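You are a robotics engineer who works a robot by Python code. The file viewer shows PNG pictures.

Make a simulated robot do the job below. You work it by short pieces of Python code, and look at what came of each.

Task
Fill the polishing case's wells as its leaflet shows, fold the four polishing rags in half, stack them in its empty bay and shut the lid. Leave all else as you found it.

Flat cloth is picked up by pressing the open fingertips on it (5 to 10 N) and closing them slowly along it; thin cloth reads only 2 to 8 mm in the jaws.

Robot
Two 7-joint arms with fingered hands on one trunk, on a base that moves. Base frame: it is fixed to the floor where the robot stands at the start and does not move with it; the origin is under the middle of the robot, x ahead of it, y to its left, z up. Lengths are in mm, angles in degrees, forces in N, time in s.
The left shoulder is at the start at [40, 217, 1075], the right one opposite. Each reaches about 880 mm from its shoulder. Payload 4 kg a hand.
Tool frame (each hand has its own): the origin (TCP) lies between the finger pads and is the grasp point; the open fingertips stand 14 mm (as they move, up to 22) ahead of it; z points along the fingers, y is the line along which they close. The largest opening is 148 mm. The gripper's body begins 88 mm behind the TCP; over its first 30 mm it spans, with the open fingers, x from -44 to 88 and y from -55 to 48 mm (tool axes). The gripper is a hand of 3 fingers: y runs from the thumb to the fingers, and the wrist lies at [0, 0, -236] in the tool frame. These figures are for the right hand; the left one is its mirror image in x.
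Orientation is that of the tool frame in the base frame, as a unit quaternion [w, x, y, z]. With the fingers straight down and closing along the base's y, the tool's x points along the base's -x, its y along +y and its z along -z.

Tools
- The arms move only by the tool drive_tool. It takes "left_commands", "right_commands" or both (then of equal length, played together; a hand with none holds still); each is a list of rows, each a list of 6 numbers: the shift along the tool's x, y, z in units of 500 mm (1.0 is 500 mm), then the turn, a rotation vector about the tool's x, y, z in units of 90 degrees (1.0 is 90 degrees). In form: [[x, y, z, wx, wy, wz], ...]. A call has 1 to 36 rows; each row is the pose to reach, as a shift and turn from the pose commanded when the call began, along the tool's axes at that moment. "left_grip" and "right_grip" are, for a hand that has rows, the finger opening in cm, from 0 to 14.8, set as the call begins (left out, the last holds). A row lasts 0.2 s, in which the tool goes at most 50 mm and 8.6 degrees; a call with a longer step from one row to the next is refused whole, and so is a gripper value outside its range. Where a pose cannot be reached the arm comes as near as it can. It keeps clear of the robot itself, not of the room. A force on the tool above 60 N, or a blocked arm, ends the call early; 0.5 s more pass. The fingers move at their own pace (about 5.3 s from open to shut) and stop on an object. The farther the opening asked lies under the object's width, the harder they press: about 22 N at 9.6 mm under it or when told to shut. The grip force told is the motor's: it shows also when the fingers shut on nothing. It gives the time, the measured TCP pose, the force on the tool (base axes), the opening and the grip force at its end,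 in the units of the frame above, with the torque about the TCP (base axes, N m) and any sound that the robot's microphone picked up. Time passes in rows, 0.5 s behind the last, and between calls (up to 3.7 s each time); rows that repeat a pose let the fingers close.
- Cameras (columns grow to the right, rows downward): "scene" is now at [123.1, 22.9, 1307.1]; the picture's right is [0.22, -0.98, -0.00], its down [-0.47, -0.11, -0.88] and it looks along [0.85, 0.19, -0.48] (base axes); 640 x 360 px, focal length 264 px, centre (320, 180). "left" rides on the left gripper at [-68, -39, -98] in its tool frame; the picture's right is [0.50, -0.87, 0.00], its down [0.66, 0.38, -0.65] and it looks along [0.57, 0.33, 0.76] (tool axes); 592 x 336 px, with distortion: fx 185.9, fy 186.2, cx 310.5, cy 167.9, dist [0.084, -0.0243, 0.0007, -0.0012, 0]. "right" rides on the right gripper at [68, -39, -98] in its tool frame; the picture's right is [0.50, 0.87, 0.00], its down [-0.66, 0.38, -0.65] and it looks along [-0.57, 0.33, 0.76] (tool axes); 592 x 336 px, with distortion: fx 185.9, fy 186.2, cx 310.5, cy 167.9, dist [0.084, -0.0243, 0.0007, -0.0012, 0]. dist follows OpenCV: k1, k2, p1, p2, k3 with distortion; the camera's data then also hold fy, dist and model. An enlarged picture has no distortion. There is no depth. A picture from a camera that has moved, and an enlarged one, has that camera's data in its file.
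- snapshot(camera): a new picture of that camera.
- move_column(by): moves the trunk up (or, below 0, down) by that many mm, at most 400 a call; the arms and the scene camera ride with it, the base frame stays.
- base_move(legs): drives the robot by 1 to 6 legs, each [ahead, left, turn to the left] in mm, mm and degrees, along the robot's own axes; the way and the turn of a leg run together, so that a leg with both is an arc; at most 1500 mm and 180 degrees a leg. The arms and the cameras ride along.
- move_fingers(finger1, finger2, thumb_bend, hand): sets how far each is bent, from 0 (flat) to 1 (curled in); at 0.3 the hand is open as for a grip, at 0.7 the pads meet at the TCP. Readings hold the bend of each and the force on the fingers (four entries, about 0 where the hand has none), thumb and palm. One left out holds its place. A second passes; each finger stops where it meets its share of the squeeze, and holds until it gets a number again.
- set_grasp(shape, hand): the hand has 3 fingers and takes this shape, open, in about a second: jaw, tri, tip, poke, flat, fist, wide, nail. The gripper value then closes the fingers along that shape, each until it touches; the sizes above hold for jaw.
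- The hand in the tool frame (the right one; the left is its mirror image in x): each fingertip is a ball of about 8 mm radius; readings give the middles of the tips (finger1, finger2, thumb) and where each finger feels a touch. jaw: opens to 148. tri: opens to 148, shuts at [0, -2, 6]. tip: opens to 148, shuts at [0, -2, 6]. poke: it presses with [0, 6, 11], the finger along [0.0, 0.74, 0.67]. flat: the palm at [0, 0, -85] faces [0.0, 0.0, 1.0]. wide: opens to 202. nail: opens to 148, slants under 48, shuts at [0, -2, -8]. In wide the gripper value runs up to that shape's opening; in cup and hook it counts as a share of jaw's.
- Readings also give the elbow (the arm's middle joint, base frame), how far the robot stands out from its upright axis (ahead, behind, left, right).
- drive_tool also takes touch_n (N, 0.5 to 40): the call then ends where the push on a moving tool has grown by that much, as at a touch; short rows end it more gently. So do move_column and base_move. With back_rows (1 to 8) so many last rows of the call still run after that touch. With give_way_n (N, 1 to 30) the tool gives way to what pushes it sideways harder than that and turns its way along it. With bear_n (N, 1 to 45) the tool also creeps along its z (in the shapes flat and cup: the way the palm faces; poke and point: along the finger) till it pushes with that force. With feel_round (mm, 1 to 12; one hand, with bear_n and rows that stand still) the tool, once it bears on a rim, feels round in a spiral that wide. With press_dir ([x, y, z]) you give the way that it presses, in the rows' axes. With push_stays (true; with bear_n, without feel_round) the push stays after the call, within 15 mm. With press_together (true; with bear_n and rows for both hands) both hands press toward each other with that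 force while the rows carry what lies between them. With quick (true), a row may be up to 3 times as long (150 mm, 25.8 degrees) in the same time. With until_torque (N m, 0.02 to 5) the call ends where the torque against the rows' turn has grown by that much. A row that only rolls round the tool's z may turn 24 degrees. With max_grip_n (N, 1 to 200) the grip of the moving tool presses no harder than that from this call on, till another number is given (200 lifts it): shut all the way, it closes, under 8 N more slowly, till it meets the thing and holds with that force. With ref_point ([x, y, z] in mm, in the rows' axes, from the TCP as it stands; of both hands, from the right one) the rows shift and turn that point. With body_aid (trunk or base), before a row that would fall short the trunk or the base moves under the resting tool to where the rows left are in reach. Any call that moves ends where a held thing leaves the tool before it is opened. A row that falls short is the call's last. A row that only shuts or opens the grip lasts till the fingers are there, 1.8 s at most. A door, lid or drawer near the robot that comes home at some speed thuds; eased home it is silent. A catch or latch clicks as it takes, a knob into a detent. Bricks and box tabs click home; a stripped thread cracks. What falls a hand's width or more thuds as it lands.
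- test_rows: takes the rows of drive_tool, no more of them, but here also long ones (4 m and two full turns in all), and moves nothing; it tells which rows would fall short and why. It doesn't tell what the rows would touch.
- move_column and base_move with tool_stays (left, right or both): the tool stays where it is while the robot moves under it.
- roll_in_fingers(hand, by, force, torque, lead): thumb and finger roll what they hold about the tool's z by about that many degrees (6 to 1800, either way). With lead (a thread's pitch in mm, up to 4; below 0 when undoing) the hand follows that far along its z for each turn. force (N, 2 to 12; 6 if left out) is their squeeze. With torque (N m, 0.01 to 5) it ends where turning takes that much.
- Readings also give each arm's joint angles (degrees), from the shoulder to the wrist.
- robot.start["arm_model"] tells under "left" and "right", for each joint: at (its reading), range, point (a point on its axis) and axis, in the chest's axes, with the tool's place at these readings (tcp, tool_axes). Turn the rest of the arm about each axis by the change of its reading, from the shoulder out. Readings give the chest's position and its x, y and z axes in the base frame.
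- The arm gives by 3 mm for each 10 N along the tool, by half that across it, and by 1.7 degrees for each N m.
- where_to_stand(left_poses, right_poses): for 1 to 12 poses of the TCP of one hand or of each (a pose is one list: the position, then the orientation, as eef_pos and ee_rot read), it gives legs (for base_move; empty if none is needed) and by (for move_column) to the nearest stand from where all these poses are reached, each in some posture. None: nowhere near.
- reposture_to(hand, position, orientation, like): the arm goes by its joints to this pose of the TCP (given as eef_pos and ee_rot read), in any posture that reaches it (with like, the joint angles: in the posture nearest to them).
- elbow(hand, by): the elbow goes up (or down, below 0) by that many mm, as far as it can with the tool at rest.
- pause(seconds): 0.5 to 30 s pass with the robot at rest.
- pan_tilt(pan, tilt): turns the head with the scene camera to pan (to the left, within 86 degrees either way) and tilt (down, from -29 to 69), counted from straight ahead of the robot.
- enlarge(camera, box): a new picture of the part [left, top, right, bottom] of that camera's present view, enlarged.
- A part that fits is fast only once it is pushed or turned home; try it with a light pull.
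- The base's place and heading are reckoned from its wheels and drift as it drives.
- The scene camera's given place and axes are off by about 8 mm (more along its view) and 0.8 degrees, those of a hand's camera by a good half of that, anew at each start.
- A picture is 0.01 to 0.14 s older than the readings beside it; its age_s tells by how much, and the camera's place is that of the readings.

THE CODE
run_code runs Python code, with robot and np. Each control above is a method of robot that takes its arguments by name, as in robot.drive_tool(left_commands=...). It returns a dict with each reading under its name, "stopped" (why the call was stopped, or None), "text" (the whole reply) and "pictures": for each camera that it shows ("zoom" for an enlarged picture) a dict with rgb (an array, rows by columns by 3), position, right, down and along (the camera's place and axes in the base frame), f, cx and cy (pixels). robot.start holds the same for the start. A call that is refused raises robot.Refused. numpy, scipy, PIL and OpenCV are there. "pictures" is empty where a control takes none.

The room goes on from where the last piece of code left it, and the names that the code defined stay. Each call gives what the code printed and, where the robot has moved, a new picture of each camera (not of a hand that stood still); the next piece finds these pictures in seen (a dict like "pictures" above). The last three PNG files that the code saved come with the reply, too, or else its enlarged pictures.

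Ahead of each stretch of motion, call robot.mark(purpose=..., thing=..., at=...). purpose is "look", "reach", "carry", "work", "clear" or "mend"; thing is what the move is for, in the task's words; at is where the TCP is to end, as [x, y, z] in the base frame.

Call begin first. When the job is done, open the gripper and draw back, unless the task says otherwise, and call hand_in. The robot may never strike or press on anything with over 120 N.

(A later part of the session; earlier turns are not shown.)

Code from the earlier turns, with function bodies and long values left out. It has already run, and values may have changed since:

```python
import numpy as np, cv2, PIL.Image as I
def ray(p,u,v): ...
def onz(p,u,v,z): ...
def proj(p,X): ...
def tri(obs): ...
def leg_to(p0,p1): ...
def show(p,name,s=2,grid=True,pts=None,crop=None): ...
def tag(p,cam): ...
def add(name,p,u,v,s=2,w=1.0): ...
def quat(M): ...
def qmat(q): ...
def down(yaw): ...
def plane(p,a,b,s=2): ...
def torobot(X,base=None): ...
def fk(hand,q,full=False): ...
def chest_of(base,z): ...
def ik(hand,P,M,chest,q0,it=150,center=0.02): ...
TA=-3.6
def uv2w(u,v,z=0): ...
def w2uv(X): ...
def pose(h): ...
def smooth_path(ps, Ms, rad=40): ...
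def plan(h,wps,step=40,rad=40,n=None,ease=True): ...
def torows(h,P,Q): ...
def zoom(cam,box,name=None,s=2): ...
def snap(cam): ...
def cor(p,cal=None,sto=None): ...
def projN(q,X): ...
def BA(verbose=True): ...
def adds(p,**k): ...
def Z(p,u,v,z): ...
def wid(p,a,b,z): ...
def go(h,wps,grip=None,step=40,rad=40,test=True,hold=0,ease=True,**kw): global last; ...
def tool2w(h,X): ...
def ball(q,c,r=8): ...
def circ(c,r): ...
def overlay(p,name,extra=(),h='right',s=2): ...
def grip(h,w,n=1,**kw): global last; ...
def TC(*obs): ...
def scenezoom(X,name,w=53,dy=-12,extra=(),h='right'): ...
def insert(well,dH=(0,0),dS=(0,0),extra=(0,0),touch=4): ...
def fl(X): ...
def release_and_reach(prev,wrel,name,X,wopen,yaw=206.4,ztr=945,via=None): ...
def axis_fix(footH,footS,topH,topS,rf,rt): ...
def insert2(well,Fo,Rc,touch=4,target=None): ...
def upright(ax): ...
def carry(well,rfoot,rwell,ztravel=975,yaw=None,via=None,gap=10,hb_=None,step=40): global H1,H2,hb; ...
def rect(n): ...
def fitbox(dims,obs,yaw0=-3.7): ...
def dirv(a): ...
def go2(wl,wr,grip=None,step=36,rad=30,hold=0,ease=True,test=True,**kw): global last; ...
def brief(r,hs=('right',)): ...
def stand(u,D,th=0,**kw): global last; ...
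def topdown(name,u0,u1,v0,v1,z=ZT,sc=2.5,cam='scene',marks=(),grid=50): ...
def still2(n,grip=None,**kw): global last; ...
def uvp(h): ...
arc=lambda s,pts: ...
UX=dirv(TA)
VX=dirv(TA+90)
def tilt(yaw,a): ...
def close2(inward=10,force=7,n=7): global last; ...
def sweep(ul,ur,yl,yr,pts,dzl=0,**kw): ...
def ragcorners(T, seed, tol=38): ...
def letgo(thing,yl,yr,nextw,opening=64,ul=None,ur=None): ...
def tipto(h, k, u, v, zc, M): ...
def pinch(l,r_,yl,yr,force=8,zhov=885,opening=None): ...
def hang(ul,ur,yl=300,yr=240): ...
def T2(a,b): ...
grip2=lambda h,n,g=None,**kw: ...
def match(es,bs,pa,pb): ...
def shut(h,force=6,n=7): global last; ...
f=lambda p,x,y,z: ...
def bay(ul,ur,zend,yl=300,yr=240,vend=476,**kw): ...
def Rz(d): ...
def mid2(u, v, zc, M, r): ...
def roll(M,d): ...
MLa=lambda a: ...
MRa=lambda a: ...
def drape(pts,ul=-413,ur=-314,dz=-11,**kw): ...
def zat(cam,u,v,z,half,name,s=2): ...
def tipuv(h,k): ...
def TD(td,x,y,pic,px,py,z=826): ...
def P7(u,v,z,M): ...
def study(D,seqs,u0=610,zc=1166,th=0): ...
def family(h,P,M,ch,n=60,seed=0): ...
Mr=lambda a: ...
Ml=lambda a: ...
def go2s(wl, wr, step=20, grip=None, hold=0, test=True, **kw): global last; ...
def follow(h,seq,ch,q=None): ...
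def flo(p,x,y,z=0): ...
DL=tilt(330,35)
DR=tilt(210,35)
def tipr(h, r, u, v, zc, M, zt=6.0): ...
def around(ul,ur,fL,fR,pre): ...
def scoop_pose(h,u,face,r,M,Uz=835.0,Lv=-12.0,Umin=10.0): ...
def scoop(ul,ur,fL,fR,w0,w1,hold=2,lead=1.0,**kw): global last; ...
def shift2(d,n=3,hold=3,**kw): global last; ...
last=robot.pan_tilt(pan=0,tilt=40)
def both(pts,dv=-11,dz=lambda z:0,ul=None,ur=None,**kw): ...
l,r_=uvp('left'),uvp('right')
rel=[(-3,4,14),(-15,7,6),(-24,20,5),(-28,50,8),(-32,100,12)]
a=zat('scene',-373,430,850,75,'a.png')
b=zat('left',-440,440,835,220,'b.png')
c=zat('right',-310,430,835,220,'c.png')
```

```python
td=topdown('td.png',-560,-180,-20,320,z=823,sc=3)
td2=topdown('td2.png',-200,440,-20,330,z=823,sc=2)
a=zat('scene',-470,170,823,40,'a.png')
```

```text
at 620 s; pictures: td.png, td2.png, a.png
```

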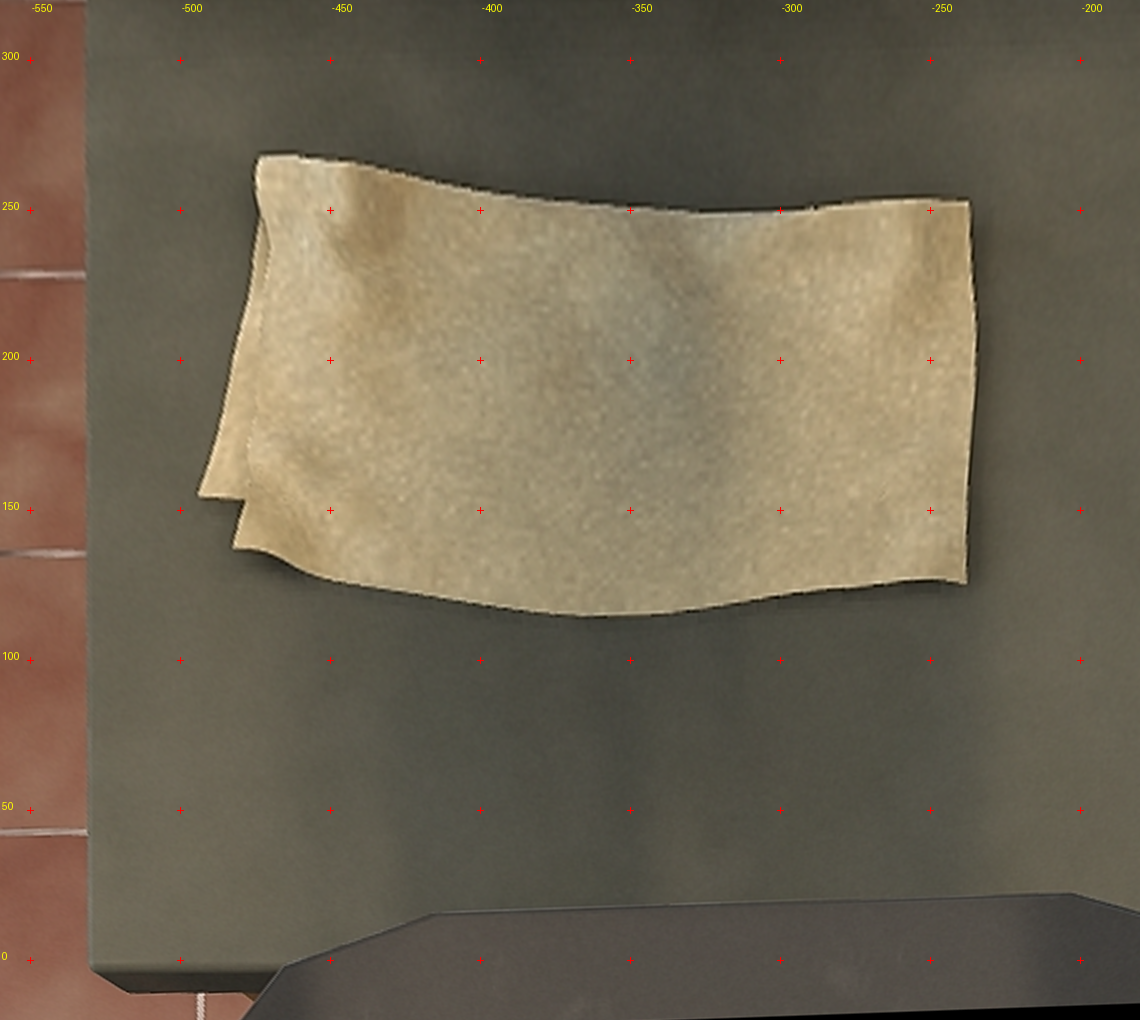

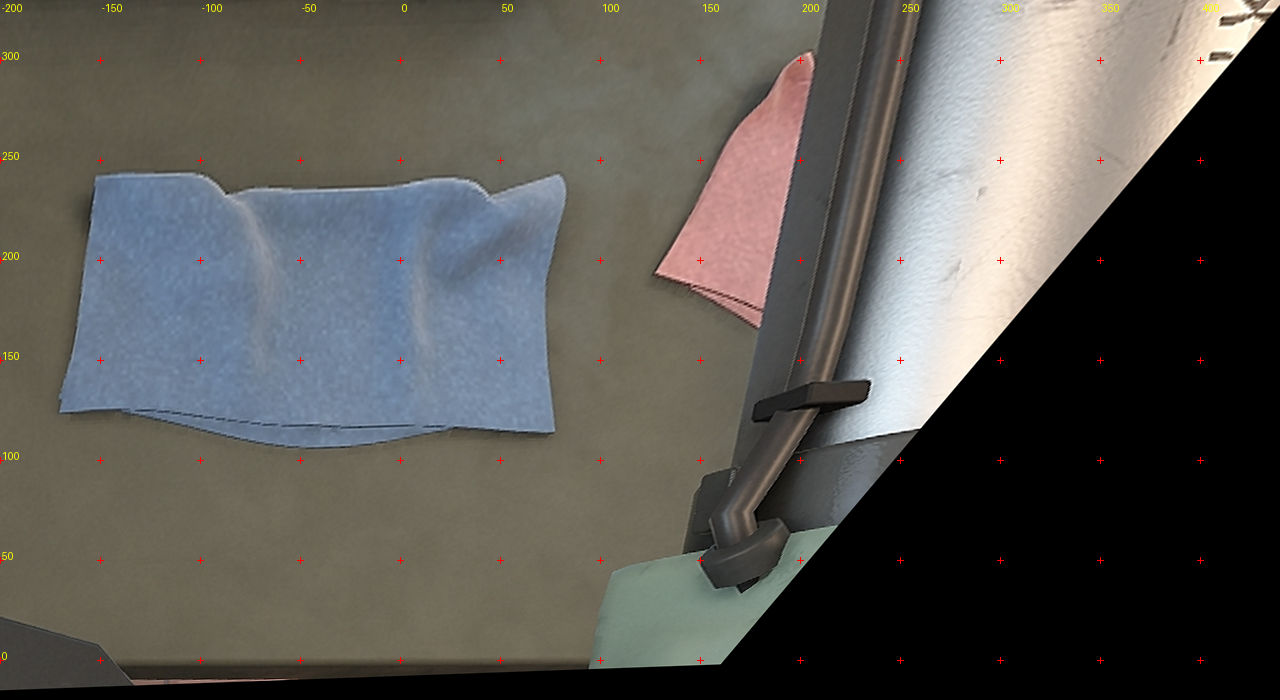

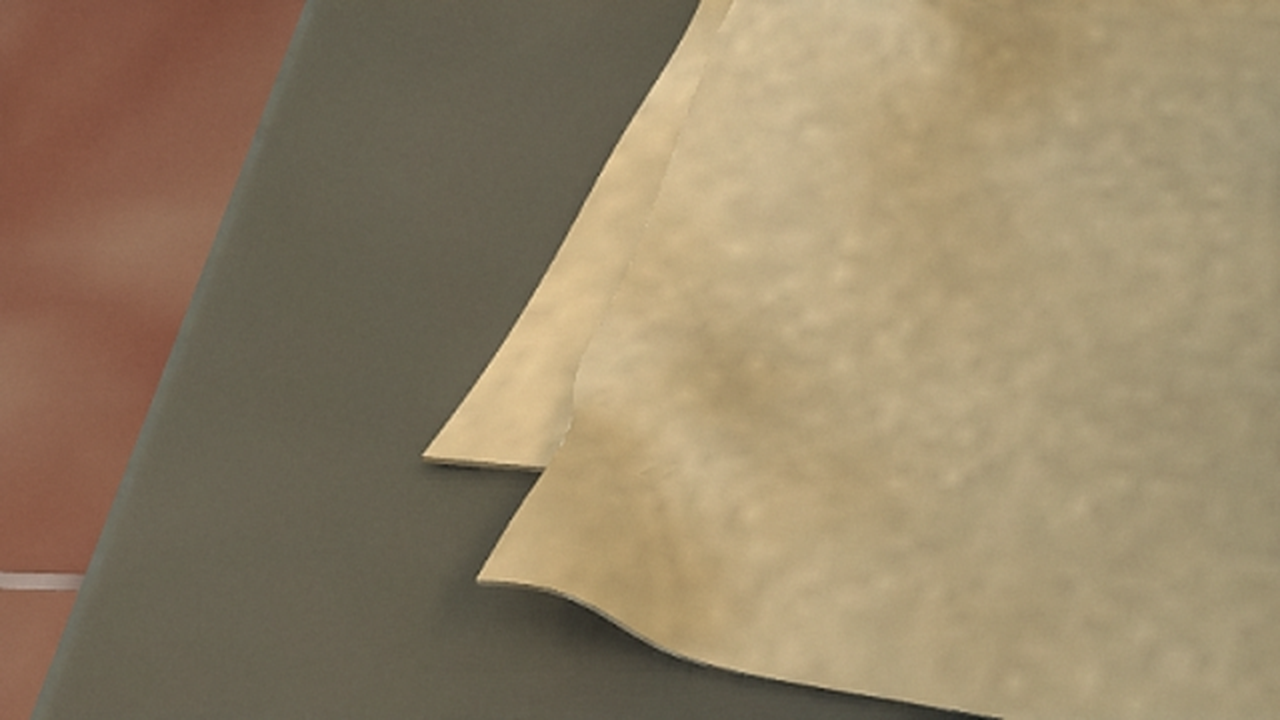

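```python
for zc in (1061,1030):
  for (u0,D) in ((-310,490),(-360,490),(-360,515)):
    ch=chest_of([*uv2w(u0,-D)[:2],90+TA],zc); s=''
    for h,u,M in (('left',-462,DL),('right',-256,DR)):
        sq=[tipr(h,60,u,160,860,M),tipr(h,60,u,0,828,M),tipr(h,60,u,-50,795,M),tipr(h,60,u,-15,783,M),(scoop_pose(h,u,-3,9.5,M),M)]
        o=follow(h,sq,ch); s+=' '+h[0]+':'+' '.join(f'{x[1]}/{x[2]}' for x in o)
    print(zc,u0,D,s)
```

```text
1061 -310 490  l:0/37 0/16 0/6 0/8 0/7 r:0/36 0/18 0/10 0/11 0/10
1061 -360 490  l:0/37 0/17 0/7 0/9 0/8 r:0/36 0/17 0/7 0/9 0/8
1061 -360 515  l:0/38 0/19 0/10 0/12 0/11 r:0/39 0/19 0/10 0/12 0/11
1030 -310 490  l:0/39 0/21 0/10 0/13 0/11 r:0/36 0/23 0/14 0/15 0/15
1030 -360 490  l:0/38 0/22 0/12 0/14 0/13 r:0/38 0/22 0/12 0/14 0/13
1030 -360 515  l:0/39 0/24 0/14 0/16 0/15 r:0/40 0/24 0/14 0/16 0/15
at 620 s; pictures: none, as the robot has not moved
```

```python
robot.mark(purpose='reach',thing='cream polishing rag',at=fl(tipr('right',60,-255,144,829,DR)[0]))
stand(-318,495,th=0)
go2s([tipr('left',60,-464,152,862,DL)],[tipr('right',60,-255,144,862,DR)],step=14,grip=104,hold=7)
print([tipuv(h,0) for h in ('left','right')])
td=topdown('td.png',-560,-180,-30,310,z=823,sc=3)
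b=zat('left',-464,140,823,200,'b.png')
c=zat('right',-255,135,823,200,'c.png')
```

```text
base None [-325.2 -495.5] heading off 0.3
t 625.7 stopped: None ['stops so far: 1, the hardest at 62 N']
  left uv [-463.3  198.9  900.6] F [0.2, 0.1, 0.1] w 100.8 gf 0.1 ff [0.0, 0.1, 0.0, 0.0, 0.1, 0.1] 
    tips [[-52.1, 30.0, 5.9], [52.0, 29.3, 5.8], [0.3, -59.6, 6.4]] q [109.0, 24.0, -116.0, 85.0, -122.0, 66.0, 110.0] chest z 1061.4
  right uv [-254.9  190.5  900.6] F [-0.3, -2.3, -1.4] w 100.5 gf 0.1 ff [0.0, 0.0, 0.0, 0.0, 0.1, 0.1] 
    tips [[51.5, 29.4, 6.2], [-51.4, 29.3, 6.5], [0.1, -60.0, 6.0]] q [97.0, 18.0, -95.0, 83.0, -141.0, 87.0, 104.0] chest z 1061.4
[array([-463.2,  153. ,  861.4]), array([-254.6,  145.4,  861.6])]
at 626 s; pictures: scene, right, left, td.png, b.png, c.png
```

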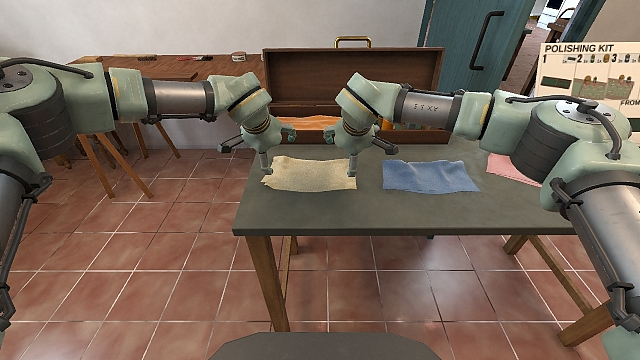

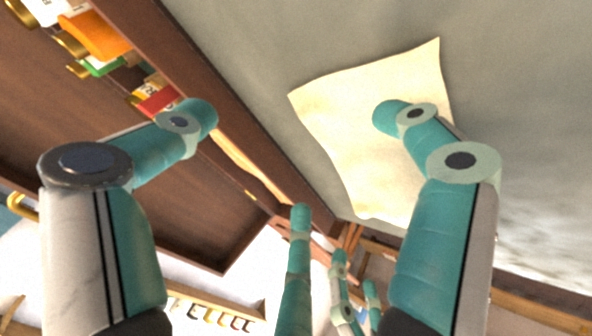

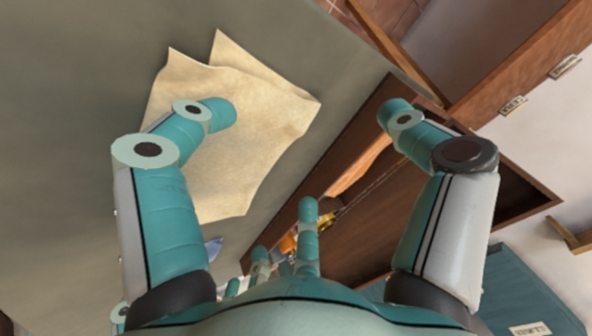

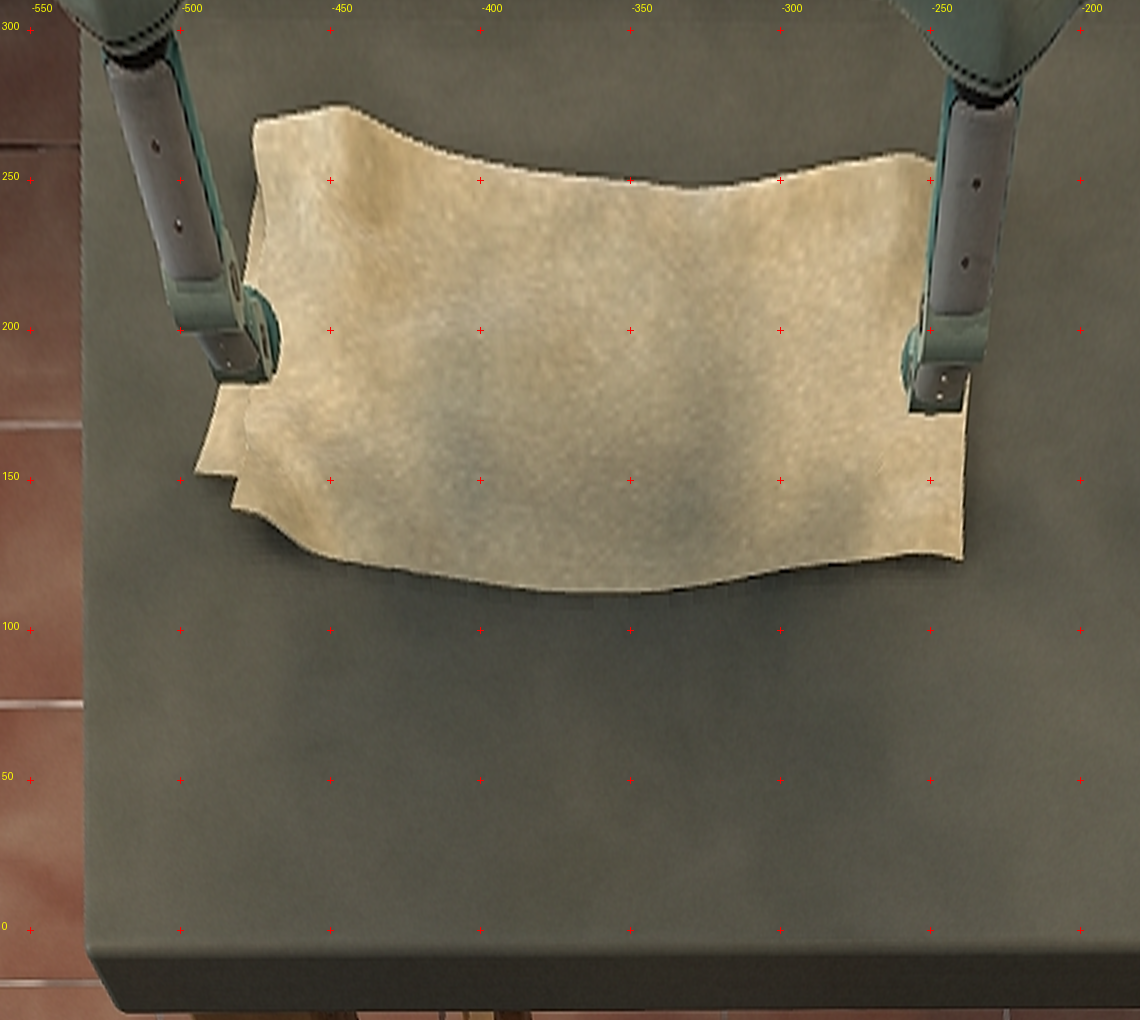

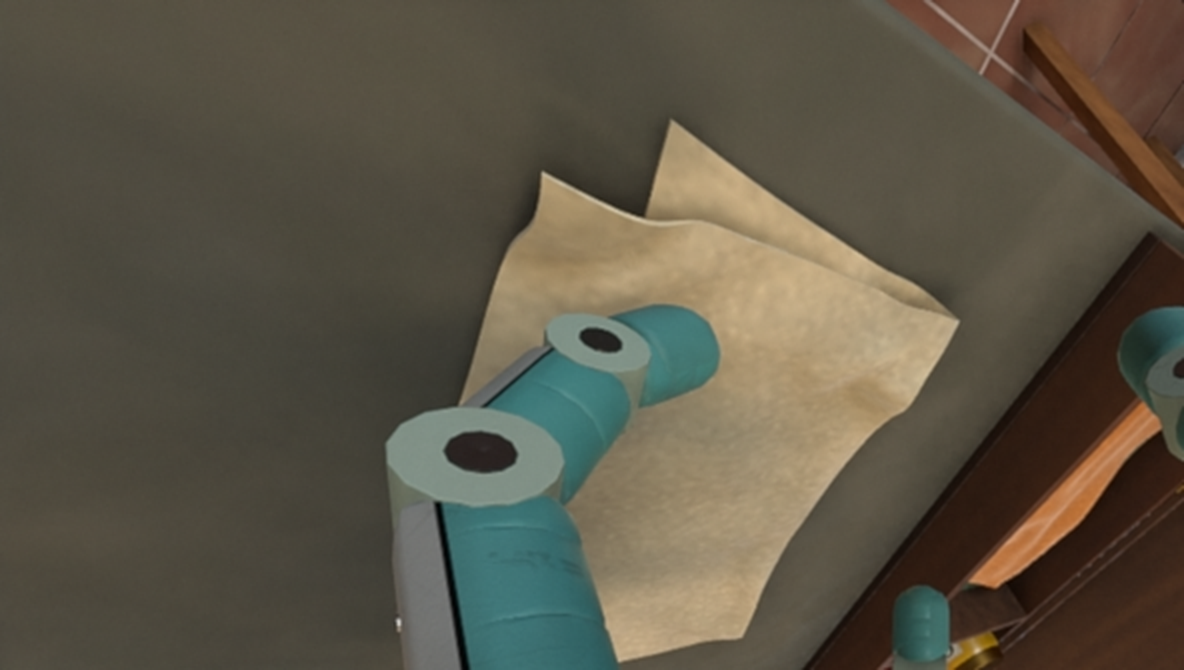

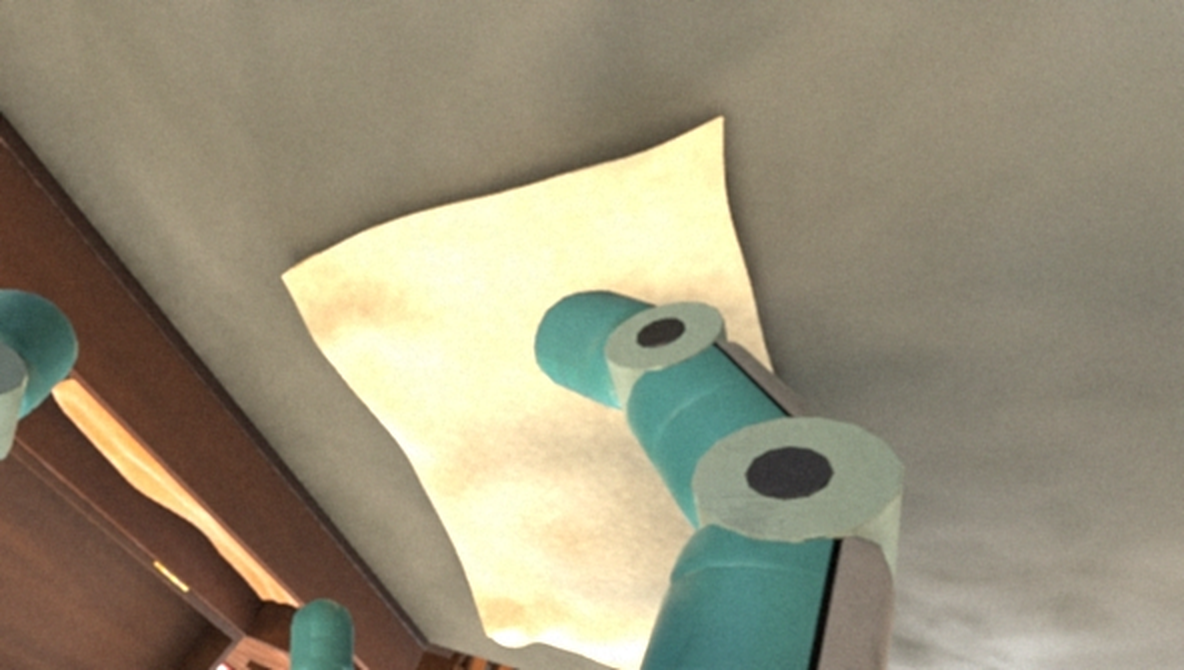

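```python
tl=TD(td,232,508,b,542,172,z=823); bl_=TD(td,195,472,b,671,120,z=823); tr=TD(td,963,559,c,722,117,z=823); print(tl,bl_,tr)
print(f(b,515,240,824),f(b,490,300,822),f(c,728,200,822),f(c,755,290,822))
tl=tl[0]; tr=tr[0]
pl=(tl[0]+17,tl[1]+14); pr=(tr[0]-16,tr[1]+19); print(pl,pr)
go2([tipr('left',60,*pl,828.3,DL)],[tipr('right',60,*pr,828.3,DR)],step=12)
print([tipuv(h,0) for h in ('left','right')])
robot.mark(purpose='work',thing='cream polishing rag',at=fl(tipr('right',60,pr[0],12,828,DR)[0]))
def slide2(dl,dr,step=12,**kw):
    # straight slides from the commanded pose, so the press stays as it is
    global last
    n=max(2,int(np.ceil(max(np.linalg.norm(dl),np.linalg.norm(dr))/step+0.8))); w=np.ones(n); w[0]=.5; w[-1]=.5; s=np.cumsum(w)/w.sum(); a={}
    for h,d in (('left',dl),('right',dr)):
        M=pose(h)[1]; x=M.T@(UX*d[0]+VX*d[1]+np.array([0,0,d[2]]))/500; a[h+'_commands']=[[*map(float,x*k),0,0,0] for k in s]
    t=robot.test_rows(**a)
    if 'short' in t['text'] or 'every row is in reach' not in t['text']: print('TEST:',t['text']); raise RuntimeError('rows fall short')
    last=robot.drive_tool(**a,**kw); brief(last,('left','right')); print([tipuv(h,0) for h in ('left','right')])
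slide2((-1,10-pl[1],0),(1,10-pr[1],0),step=14)
td=topdown('td.png',-560,-180,-30,310,z=823,sc=3)
b=zat('left',-464,10,818,200,'b.png')
c=zat('right',-255,10,818,200,'c.png')
```

```text
(array([-479.5,  132.8,  830.7]), 1.7) (array([-495.1,  155.9,  821.2]), 2.1) (array([-238.8,  128.4,  819.3]), 1.4)
[-459.8  131.   824. ] [-442.5  127.6  822. ] [-254.   128.9  822. ] [-275.1  126.3  822. ]
(np.float64(-462.5), np.float64(146.8)) (np.float64(-254.8), np.float64(147.4))
t 627.2 stopped: None ['stops so far: 1, the hardest at 62 N']
  left uv [-463.2  193.   868.1] F [0.1, 0.7, 1.9] w 100.3 gf 0.1 ff [0.0, 0.1, 0.0, 0.0, 0.1, 0.0] 
    tips [[-50.8, 28.9, 6.4], [52.0, 29.3, 5.8], [0.3, -59.6, 6.4]] q [106.0, 24.0, -117.0, 87.0, -127.0, 65.0, 115.0] chest z 1061.5
  right uv [-254.4  193.2  868.5] F [-0.4, -2.5, 1.9] w 99.7 gf 0.0 ff [0.1, 0.0, 0.0, 0.0, 0.0, 0.1] 
    tips [[51.4, 28.7, 5.8], [-51.4, 29.3, 6.5], [0.1, -60.0, 6.0]] q [94.0, 18.0, -96.0, 82.0, -143.0, 85.0, 105.0] chest z 1061.5
[array([-463.7,  149. ,  829.1]), array([-253.6,  148.2,  830.2])]
t 630.1 stopped: None ['stops so far: 1, the hardest at 62 N']
  left uv [-464.9   56.7  868.8] F [0.2, 3.3, 2.7] w 103.7 gf 0.0 ff [0.0, 0.0, 0.1, 0.1, 0.0, 0.1] 
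    tips [[-52.2, 30.2, 6.0], [52.0, 29.3, 5.8], [0.3, -59.6, 6.4]] q [114.0, 32.0, -121.0, 121.0, -142.0, 77.0, 137.0] chest z 1061.5
  right uv [-253.9   58.6  868.9] F [0.1, 1.9, 3.9] w 103.4 gf 0.0 ff [0.0, 0.0, 0.0, 0.0, 0.0, 0.1] 
    tips [[50.8, 29.9, 6.4], [-51.4, 29.3, 6.5], [0.1, -60.0, 6.0]] q [97.0, 25.0, -99.0, 116.0, -153.0, 100.0, 124.0] chest z 1061.5
[array([-464.9,   11. ,  829. ]), array([-254.5,   14.1,  829.7])]
at 630 s; pictures: scene, right, left, td.png, b.png, c.png
```

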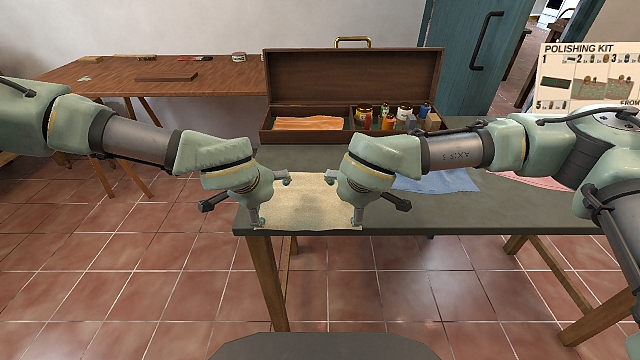

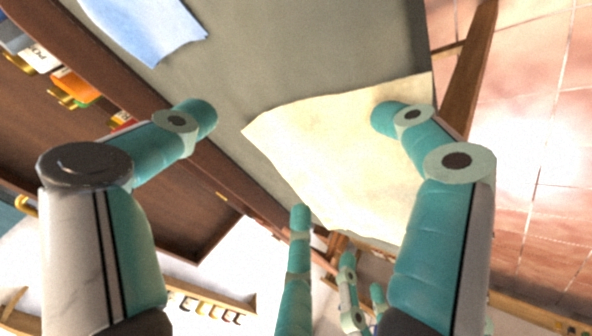

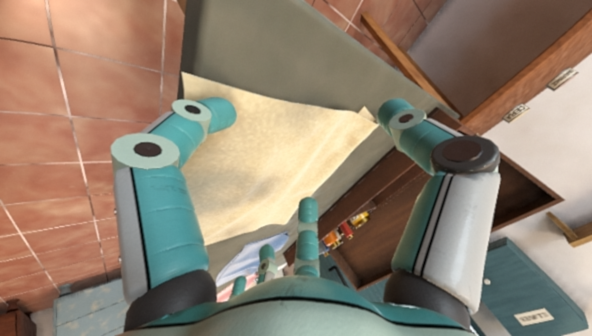

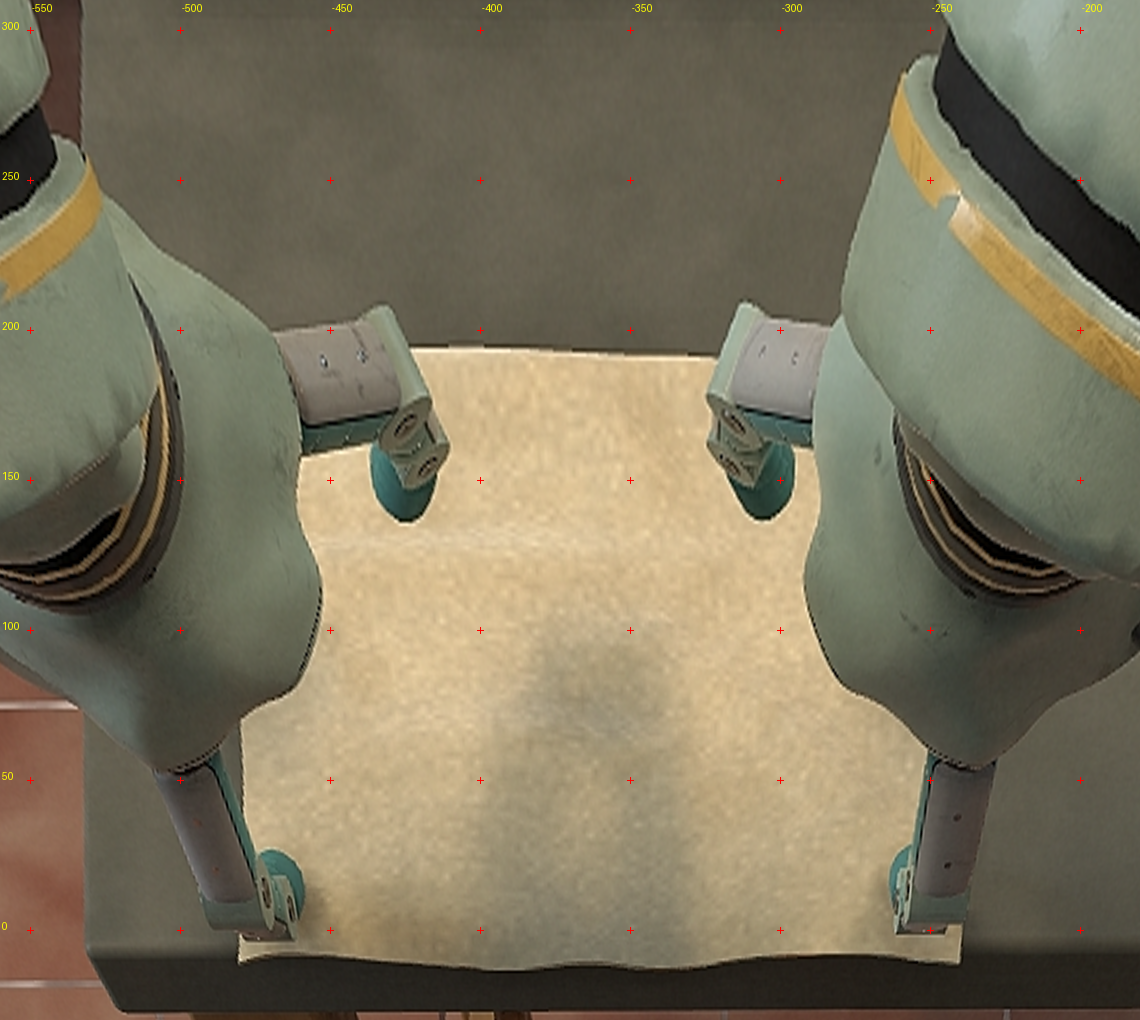

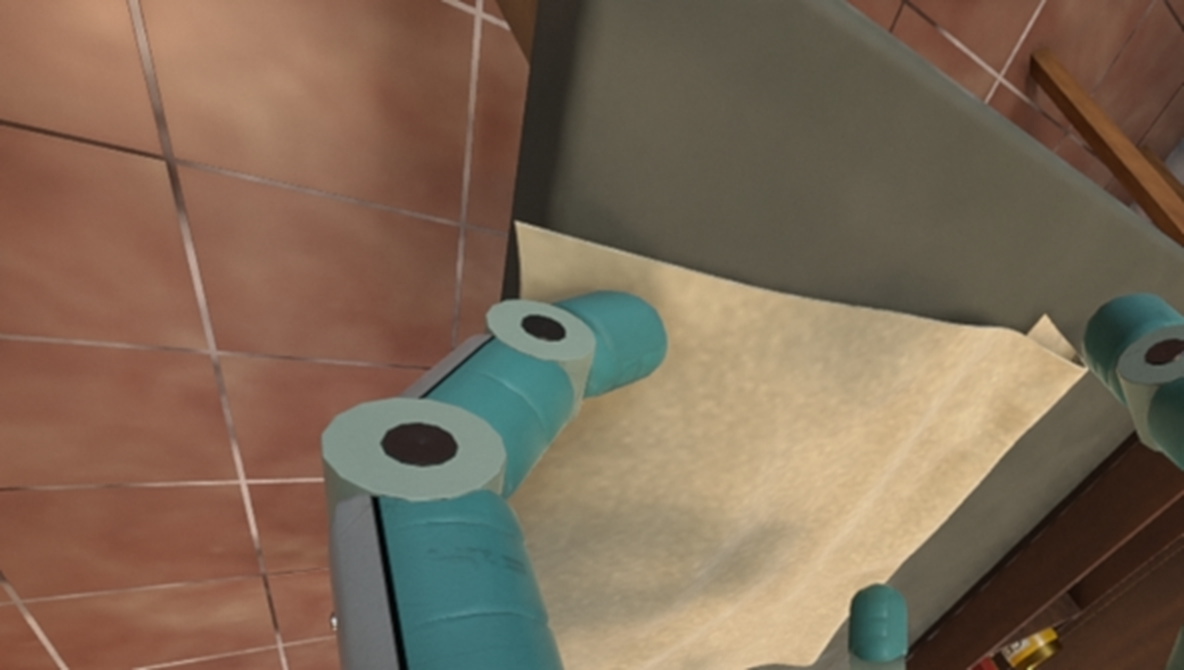

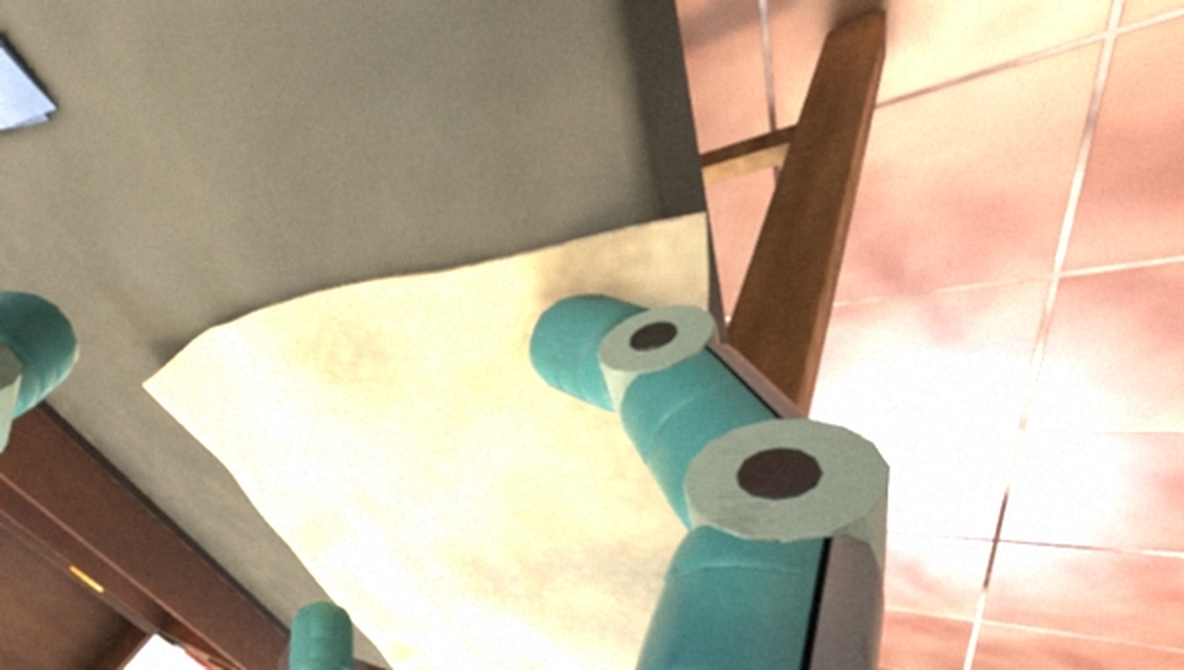

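```python
print(f(b,535,20,793),f(b,515,200,793),f(c,680,10,793),f(c,702,190,793))
print('corners',f(b,516,222,820),f(c,706,213,820))
FL=float(f(b,515,200,793)[1]); FR=float(f(c,702,190,793)[1]); print(FL,FR)
```

```text
[-504.2   -1.5  793. ] [-471.    -0.9  793. ] [-218.5   -0.2  793. ] [-248.6    0.7  793. ]
corners [-479.8   -6.7  820. ] [-240.    -6.4  820. ]
-0.9 0.7
at 630 s; pictures: none, as the robot has not moved
```

```python
FL,FR=-1.0,0.0
slide2((0,-19,-0.7),(0,-20,-0.7),step=8)
robot.mark(purpose='reach',thing='cream polishing rag',at=fl(tipr('right',60,-258,FR-13,783,DR)[0]))
def around(ul,ur,fL,fR):
    # rows are counted from the commanded pose, which lies below the measured one while the tip presses
    pts=[(-12,835),(-28,836),(-46,824),(-48,796),(-36,784),(-13,784)]
    return go2s([tipr('left',60,ul,fL+v,z,DL) for v,z in pts],[tipr('right',60,ur,fR+v,z,DR) for v,z in pts],step=14)
around(-462,-258,FL,FR)
print([tipuv(h,k) for h in ('left','right') for k in range(3)])
a=zat('scene',-360,-5,810,75,'a.png')
b=zat('left',-462,-15,808,130,'b.png')
c=zat('right',-258,-15,808,130,'c.png')
```

```text
t 632.5 stopped: None ['stops so far: 1, the hardest at 62 N']
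  left uv [-464.5   37.7  868. ] F [0.0, -0.3, 0.0] w 105.9 gf 0.1 ff [0.1, 0.0, 0.1, 0.1, 0.0, 0.0] 
    tips [[-53.0, 29.7, 5.6], [52.0, 29.3, 5.8], [0.3, -59.6, 6.4]] q [114.0, 32.0, -121.0, 125.0, -144.0, 80.0, 139.0] chest z 1063.4
  right uv [-253.8   36.2  865.6] F [-0.1, -1.4, -1.1] w 104.8 gf 0.0 ff [0.0, 0.0, 0.0, 0.0, 0.0, 0.1] 
    tips [[52.5, 29.4, 5.8], [-51.4, 29.3, 6.5], [0.1, -60.0, 6.0]] q [98.0, 25.0, -100.0, 120.0, -154.0, 102.0, 128.0] chest z 1063.4
[array([-465.3,   -8.7,  828.4]), array([-253.1,   -9.8,  826.4])]
t 636.1 stopped: None ['stops so far: 1, the hardest at 62 N']
  left uv [-462.    30.5  822.5] F [0.0, -0.2, 0.0] w 104.6 gf 0.1 ff [0.1, 0.0, 0.1, 0.1, 0.0, 0.0] 
    tips [[-52.5, 30.6, 6.9], [52.0, 29.3, 5.8], [0.3, -59.6, 6.4]] q [108.0, 31.0, -124.0, 126.0, -151.0, 79.0, 144.0] chest z 1061.4
  right uv [-257.4   33.1  823.2] F [-0.3, -2.5, -2.0] w 104.8 gf 0.0 ff [0.0, 0.0, 0.1, 0.1, 0.0, 0.0] 
    tips [[52.5, 29.4, 5.8], [-51.4, 29.3, 6.5], [0.1, -60.0, 6.0]] q [93.0, 24.0, -103.0, 120.0, -160.0, 102.0, 130.0] chest z 1061.4
[array([-462. ,  -15.5,  782.3]), array([-410.5,   58.5,  835.2]), array([-513.3,   59.2,  834.2]), array([-256.7,  -12.9,  784. ]), array([-308.4,   61.4,  835. ]), array([-205.3,   61. ,  835.3])]
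at 636 s; pictures: scene, right, left, a.png, b.png, c.png
```

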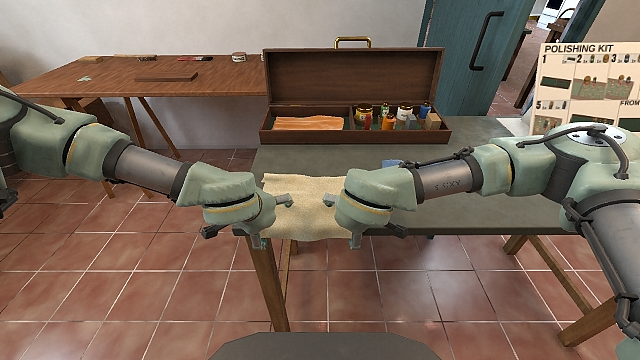

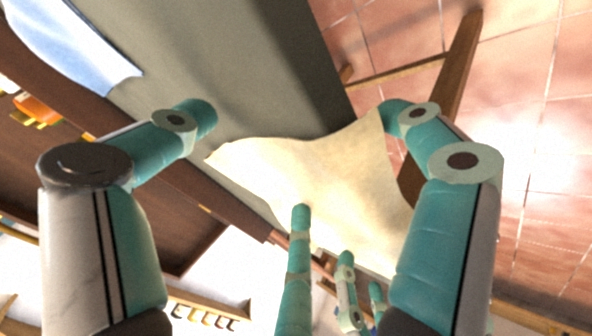

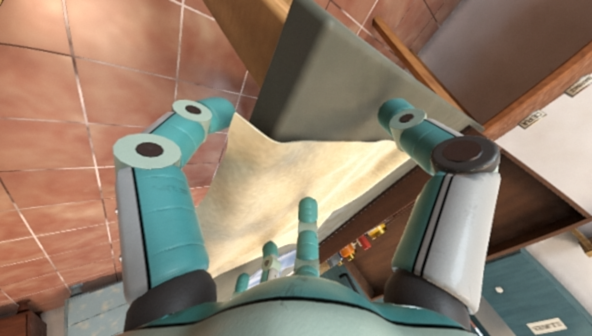

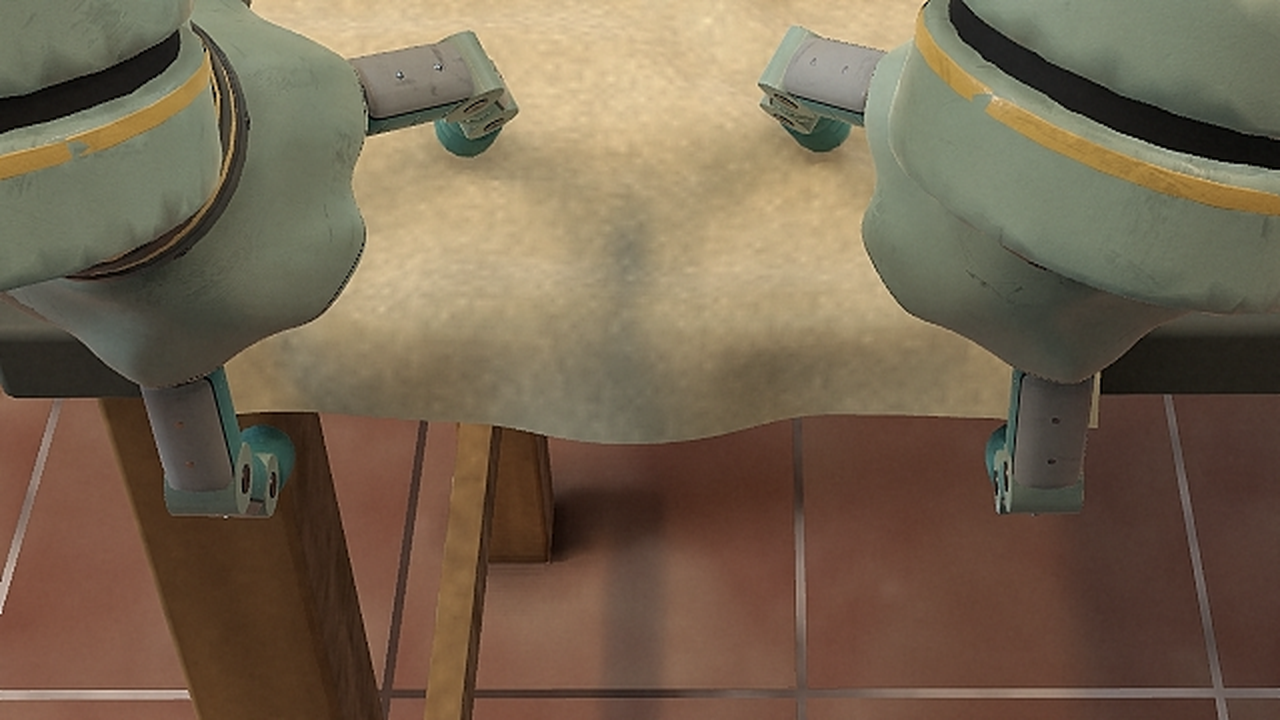

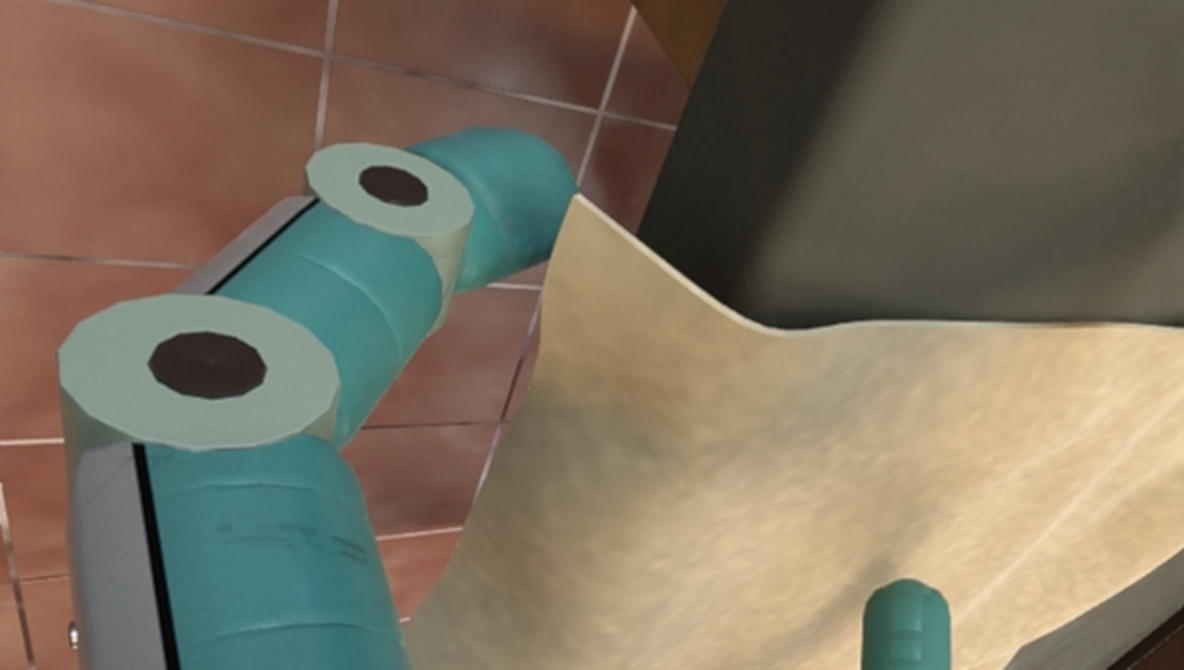

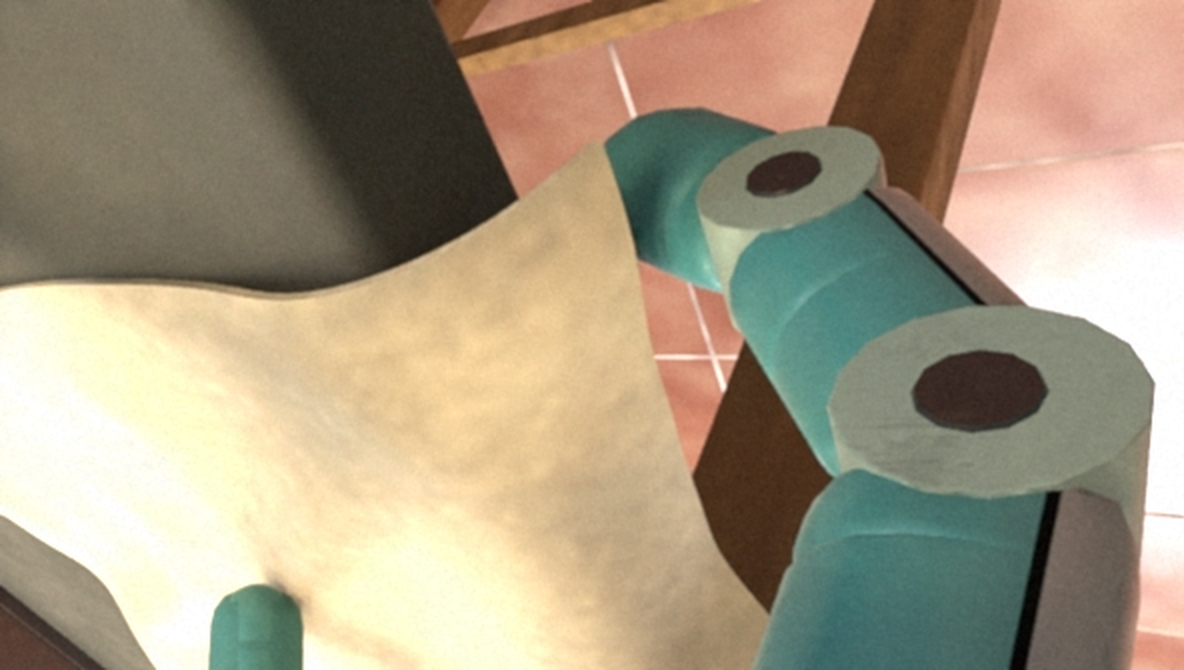

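```python
def scoop(ul,ur,fL,fR,w0=104,hold=4,lead=1.0):
    global last
    n=int(np.ceil(w0/5.6)); a={}
    for h,u,fc,M in (('left',ul,fL,DL),('right',ur,fR,DR)):
        rs=[max(9.5,8+w0/2-2.8*(k+lead)) for k in range(1,n+1)]
        P=[scoop_pose(h,u,fc,r,M,Uz=835+6*np.clip((24-r)/12,0,1),Umin=11) for r in rs]
        rows=torows(h,P,[M]*n); a[h+'_commands']=rows+[rows[-1]]*hold; a[h+'_grip']=0
    t=robot.test_rows(**{k:v for k,v in a.items() if 'commands' in k})
    if 'short' in t['text'] or 'every row is in reach' not in t['text']: print('TEST:',t['text']); raise RuntimeError('rows fall short')
    last=robot.drive_tool(**a,max_grip_n=20); brief(last,('left','right')); print([tipuv(h,k) for h in ('left','right') for k in range(3)])
robot.mark(purpose='work',thing='cream polishing rag',at=fl(scoop_pose('right',-258,FR,9.5,DR,Uz=841)))
scoop(-461,-258,FL,FR)
b=zat('left',-461,0,835,90,'b.png')
c=zat('right',-258,0,835,90,'c.png')
```

```text
t 641.2 stopped: None ['stops so far: 1, the hardest at 62 N']
  left uv [-461.4    1.   842.1] F [0.1, -5.1, -0.1] w 0.0 gf 5.4 ff [5.4, 0.0, 0.0, 0.0, 0.0, 0.0] 
    tips [[-14.5, 9.1, 7.0], [3.0, 6.4, 8.1], [0.2, -5.5, 6.6]] q [112.0, 32.0, -123.0, 132.0, -151.0, 83.0, 147.0] chest z 1061.8
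  right uv [-259.     2.9  843.2] F [-0.4, -2.1, -0.6] w 0.0 gf 19.4 ff [0.0, 0.1, 0.1, 0.0, 0.0, 0.0] 
    tips [[8.5, 5.5, 8.5], [-5.9, 1.4, 5.3], [-0.5, -6.5, 7.5]] q [97.0, 23.0, -103.0, 126.0, -159.0, 106.0, 133.0] chest z 1061.8
[array([-460.7,   -9. ,  826.6]), array([-454.3,    5.2,  835.1]), array([-466. ,    7.2,  838.3]), array([-259.4,   -0.4,  830.4]), array([-263.2,    9.6,  841.4]), array([-253.6,   10.3,  839.2])]
at 641 s; pictures: scene, right, left, b.png, c.png
```

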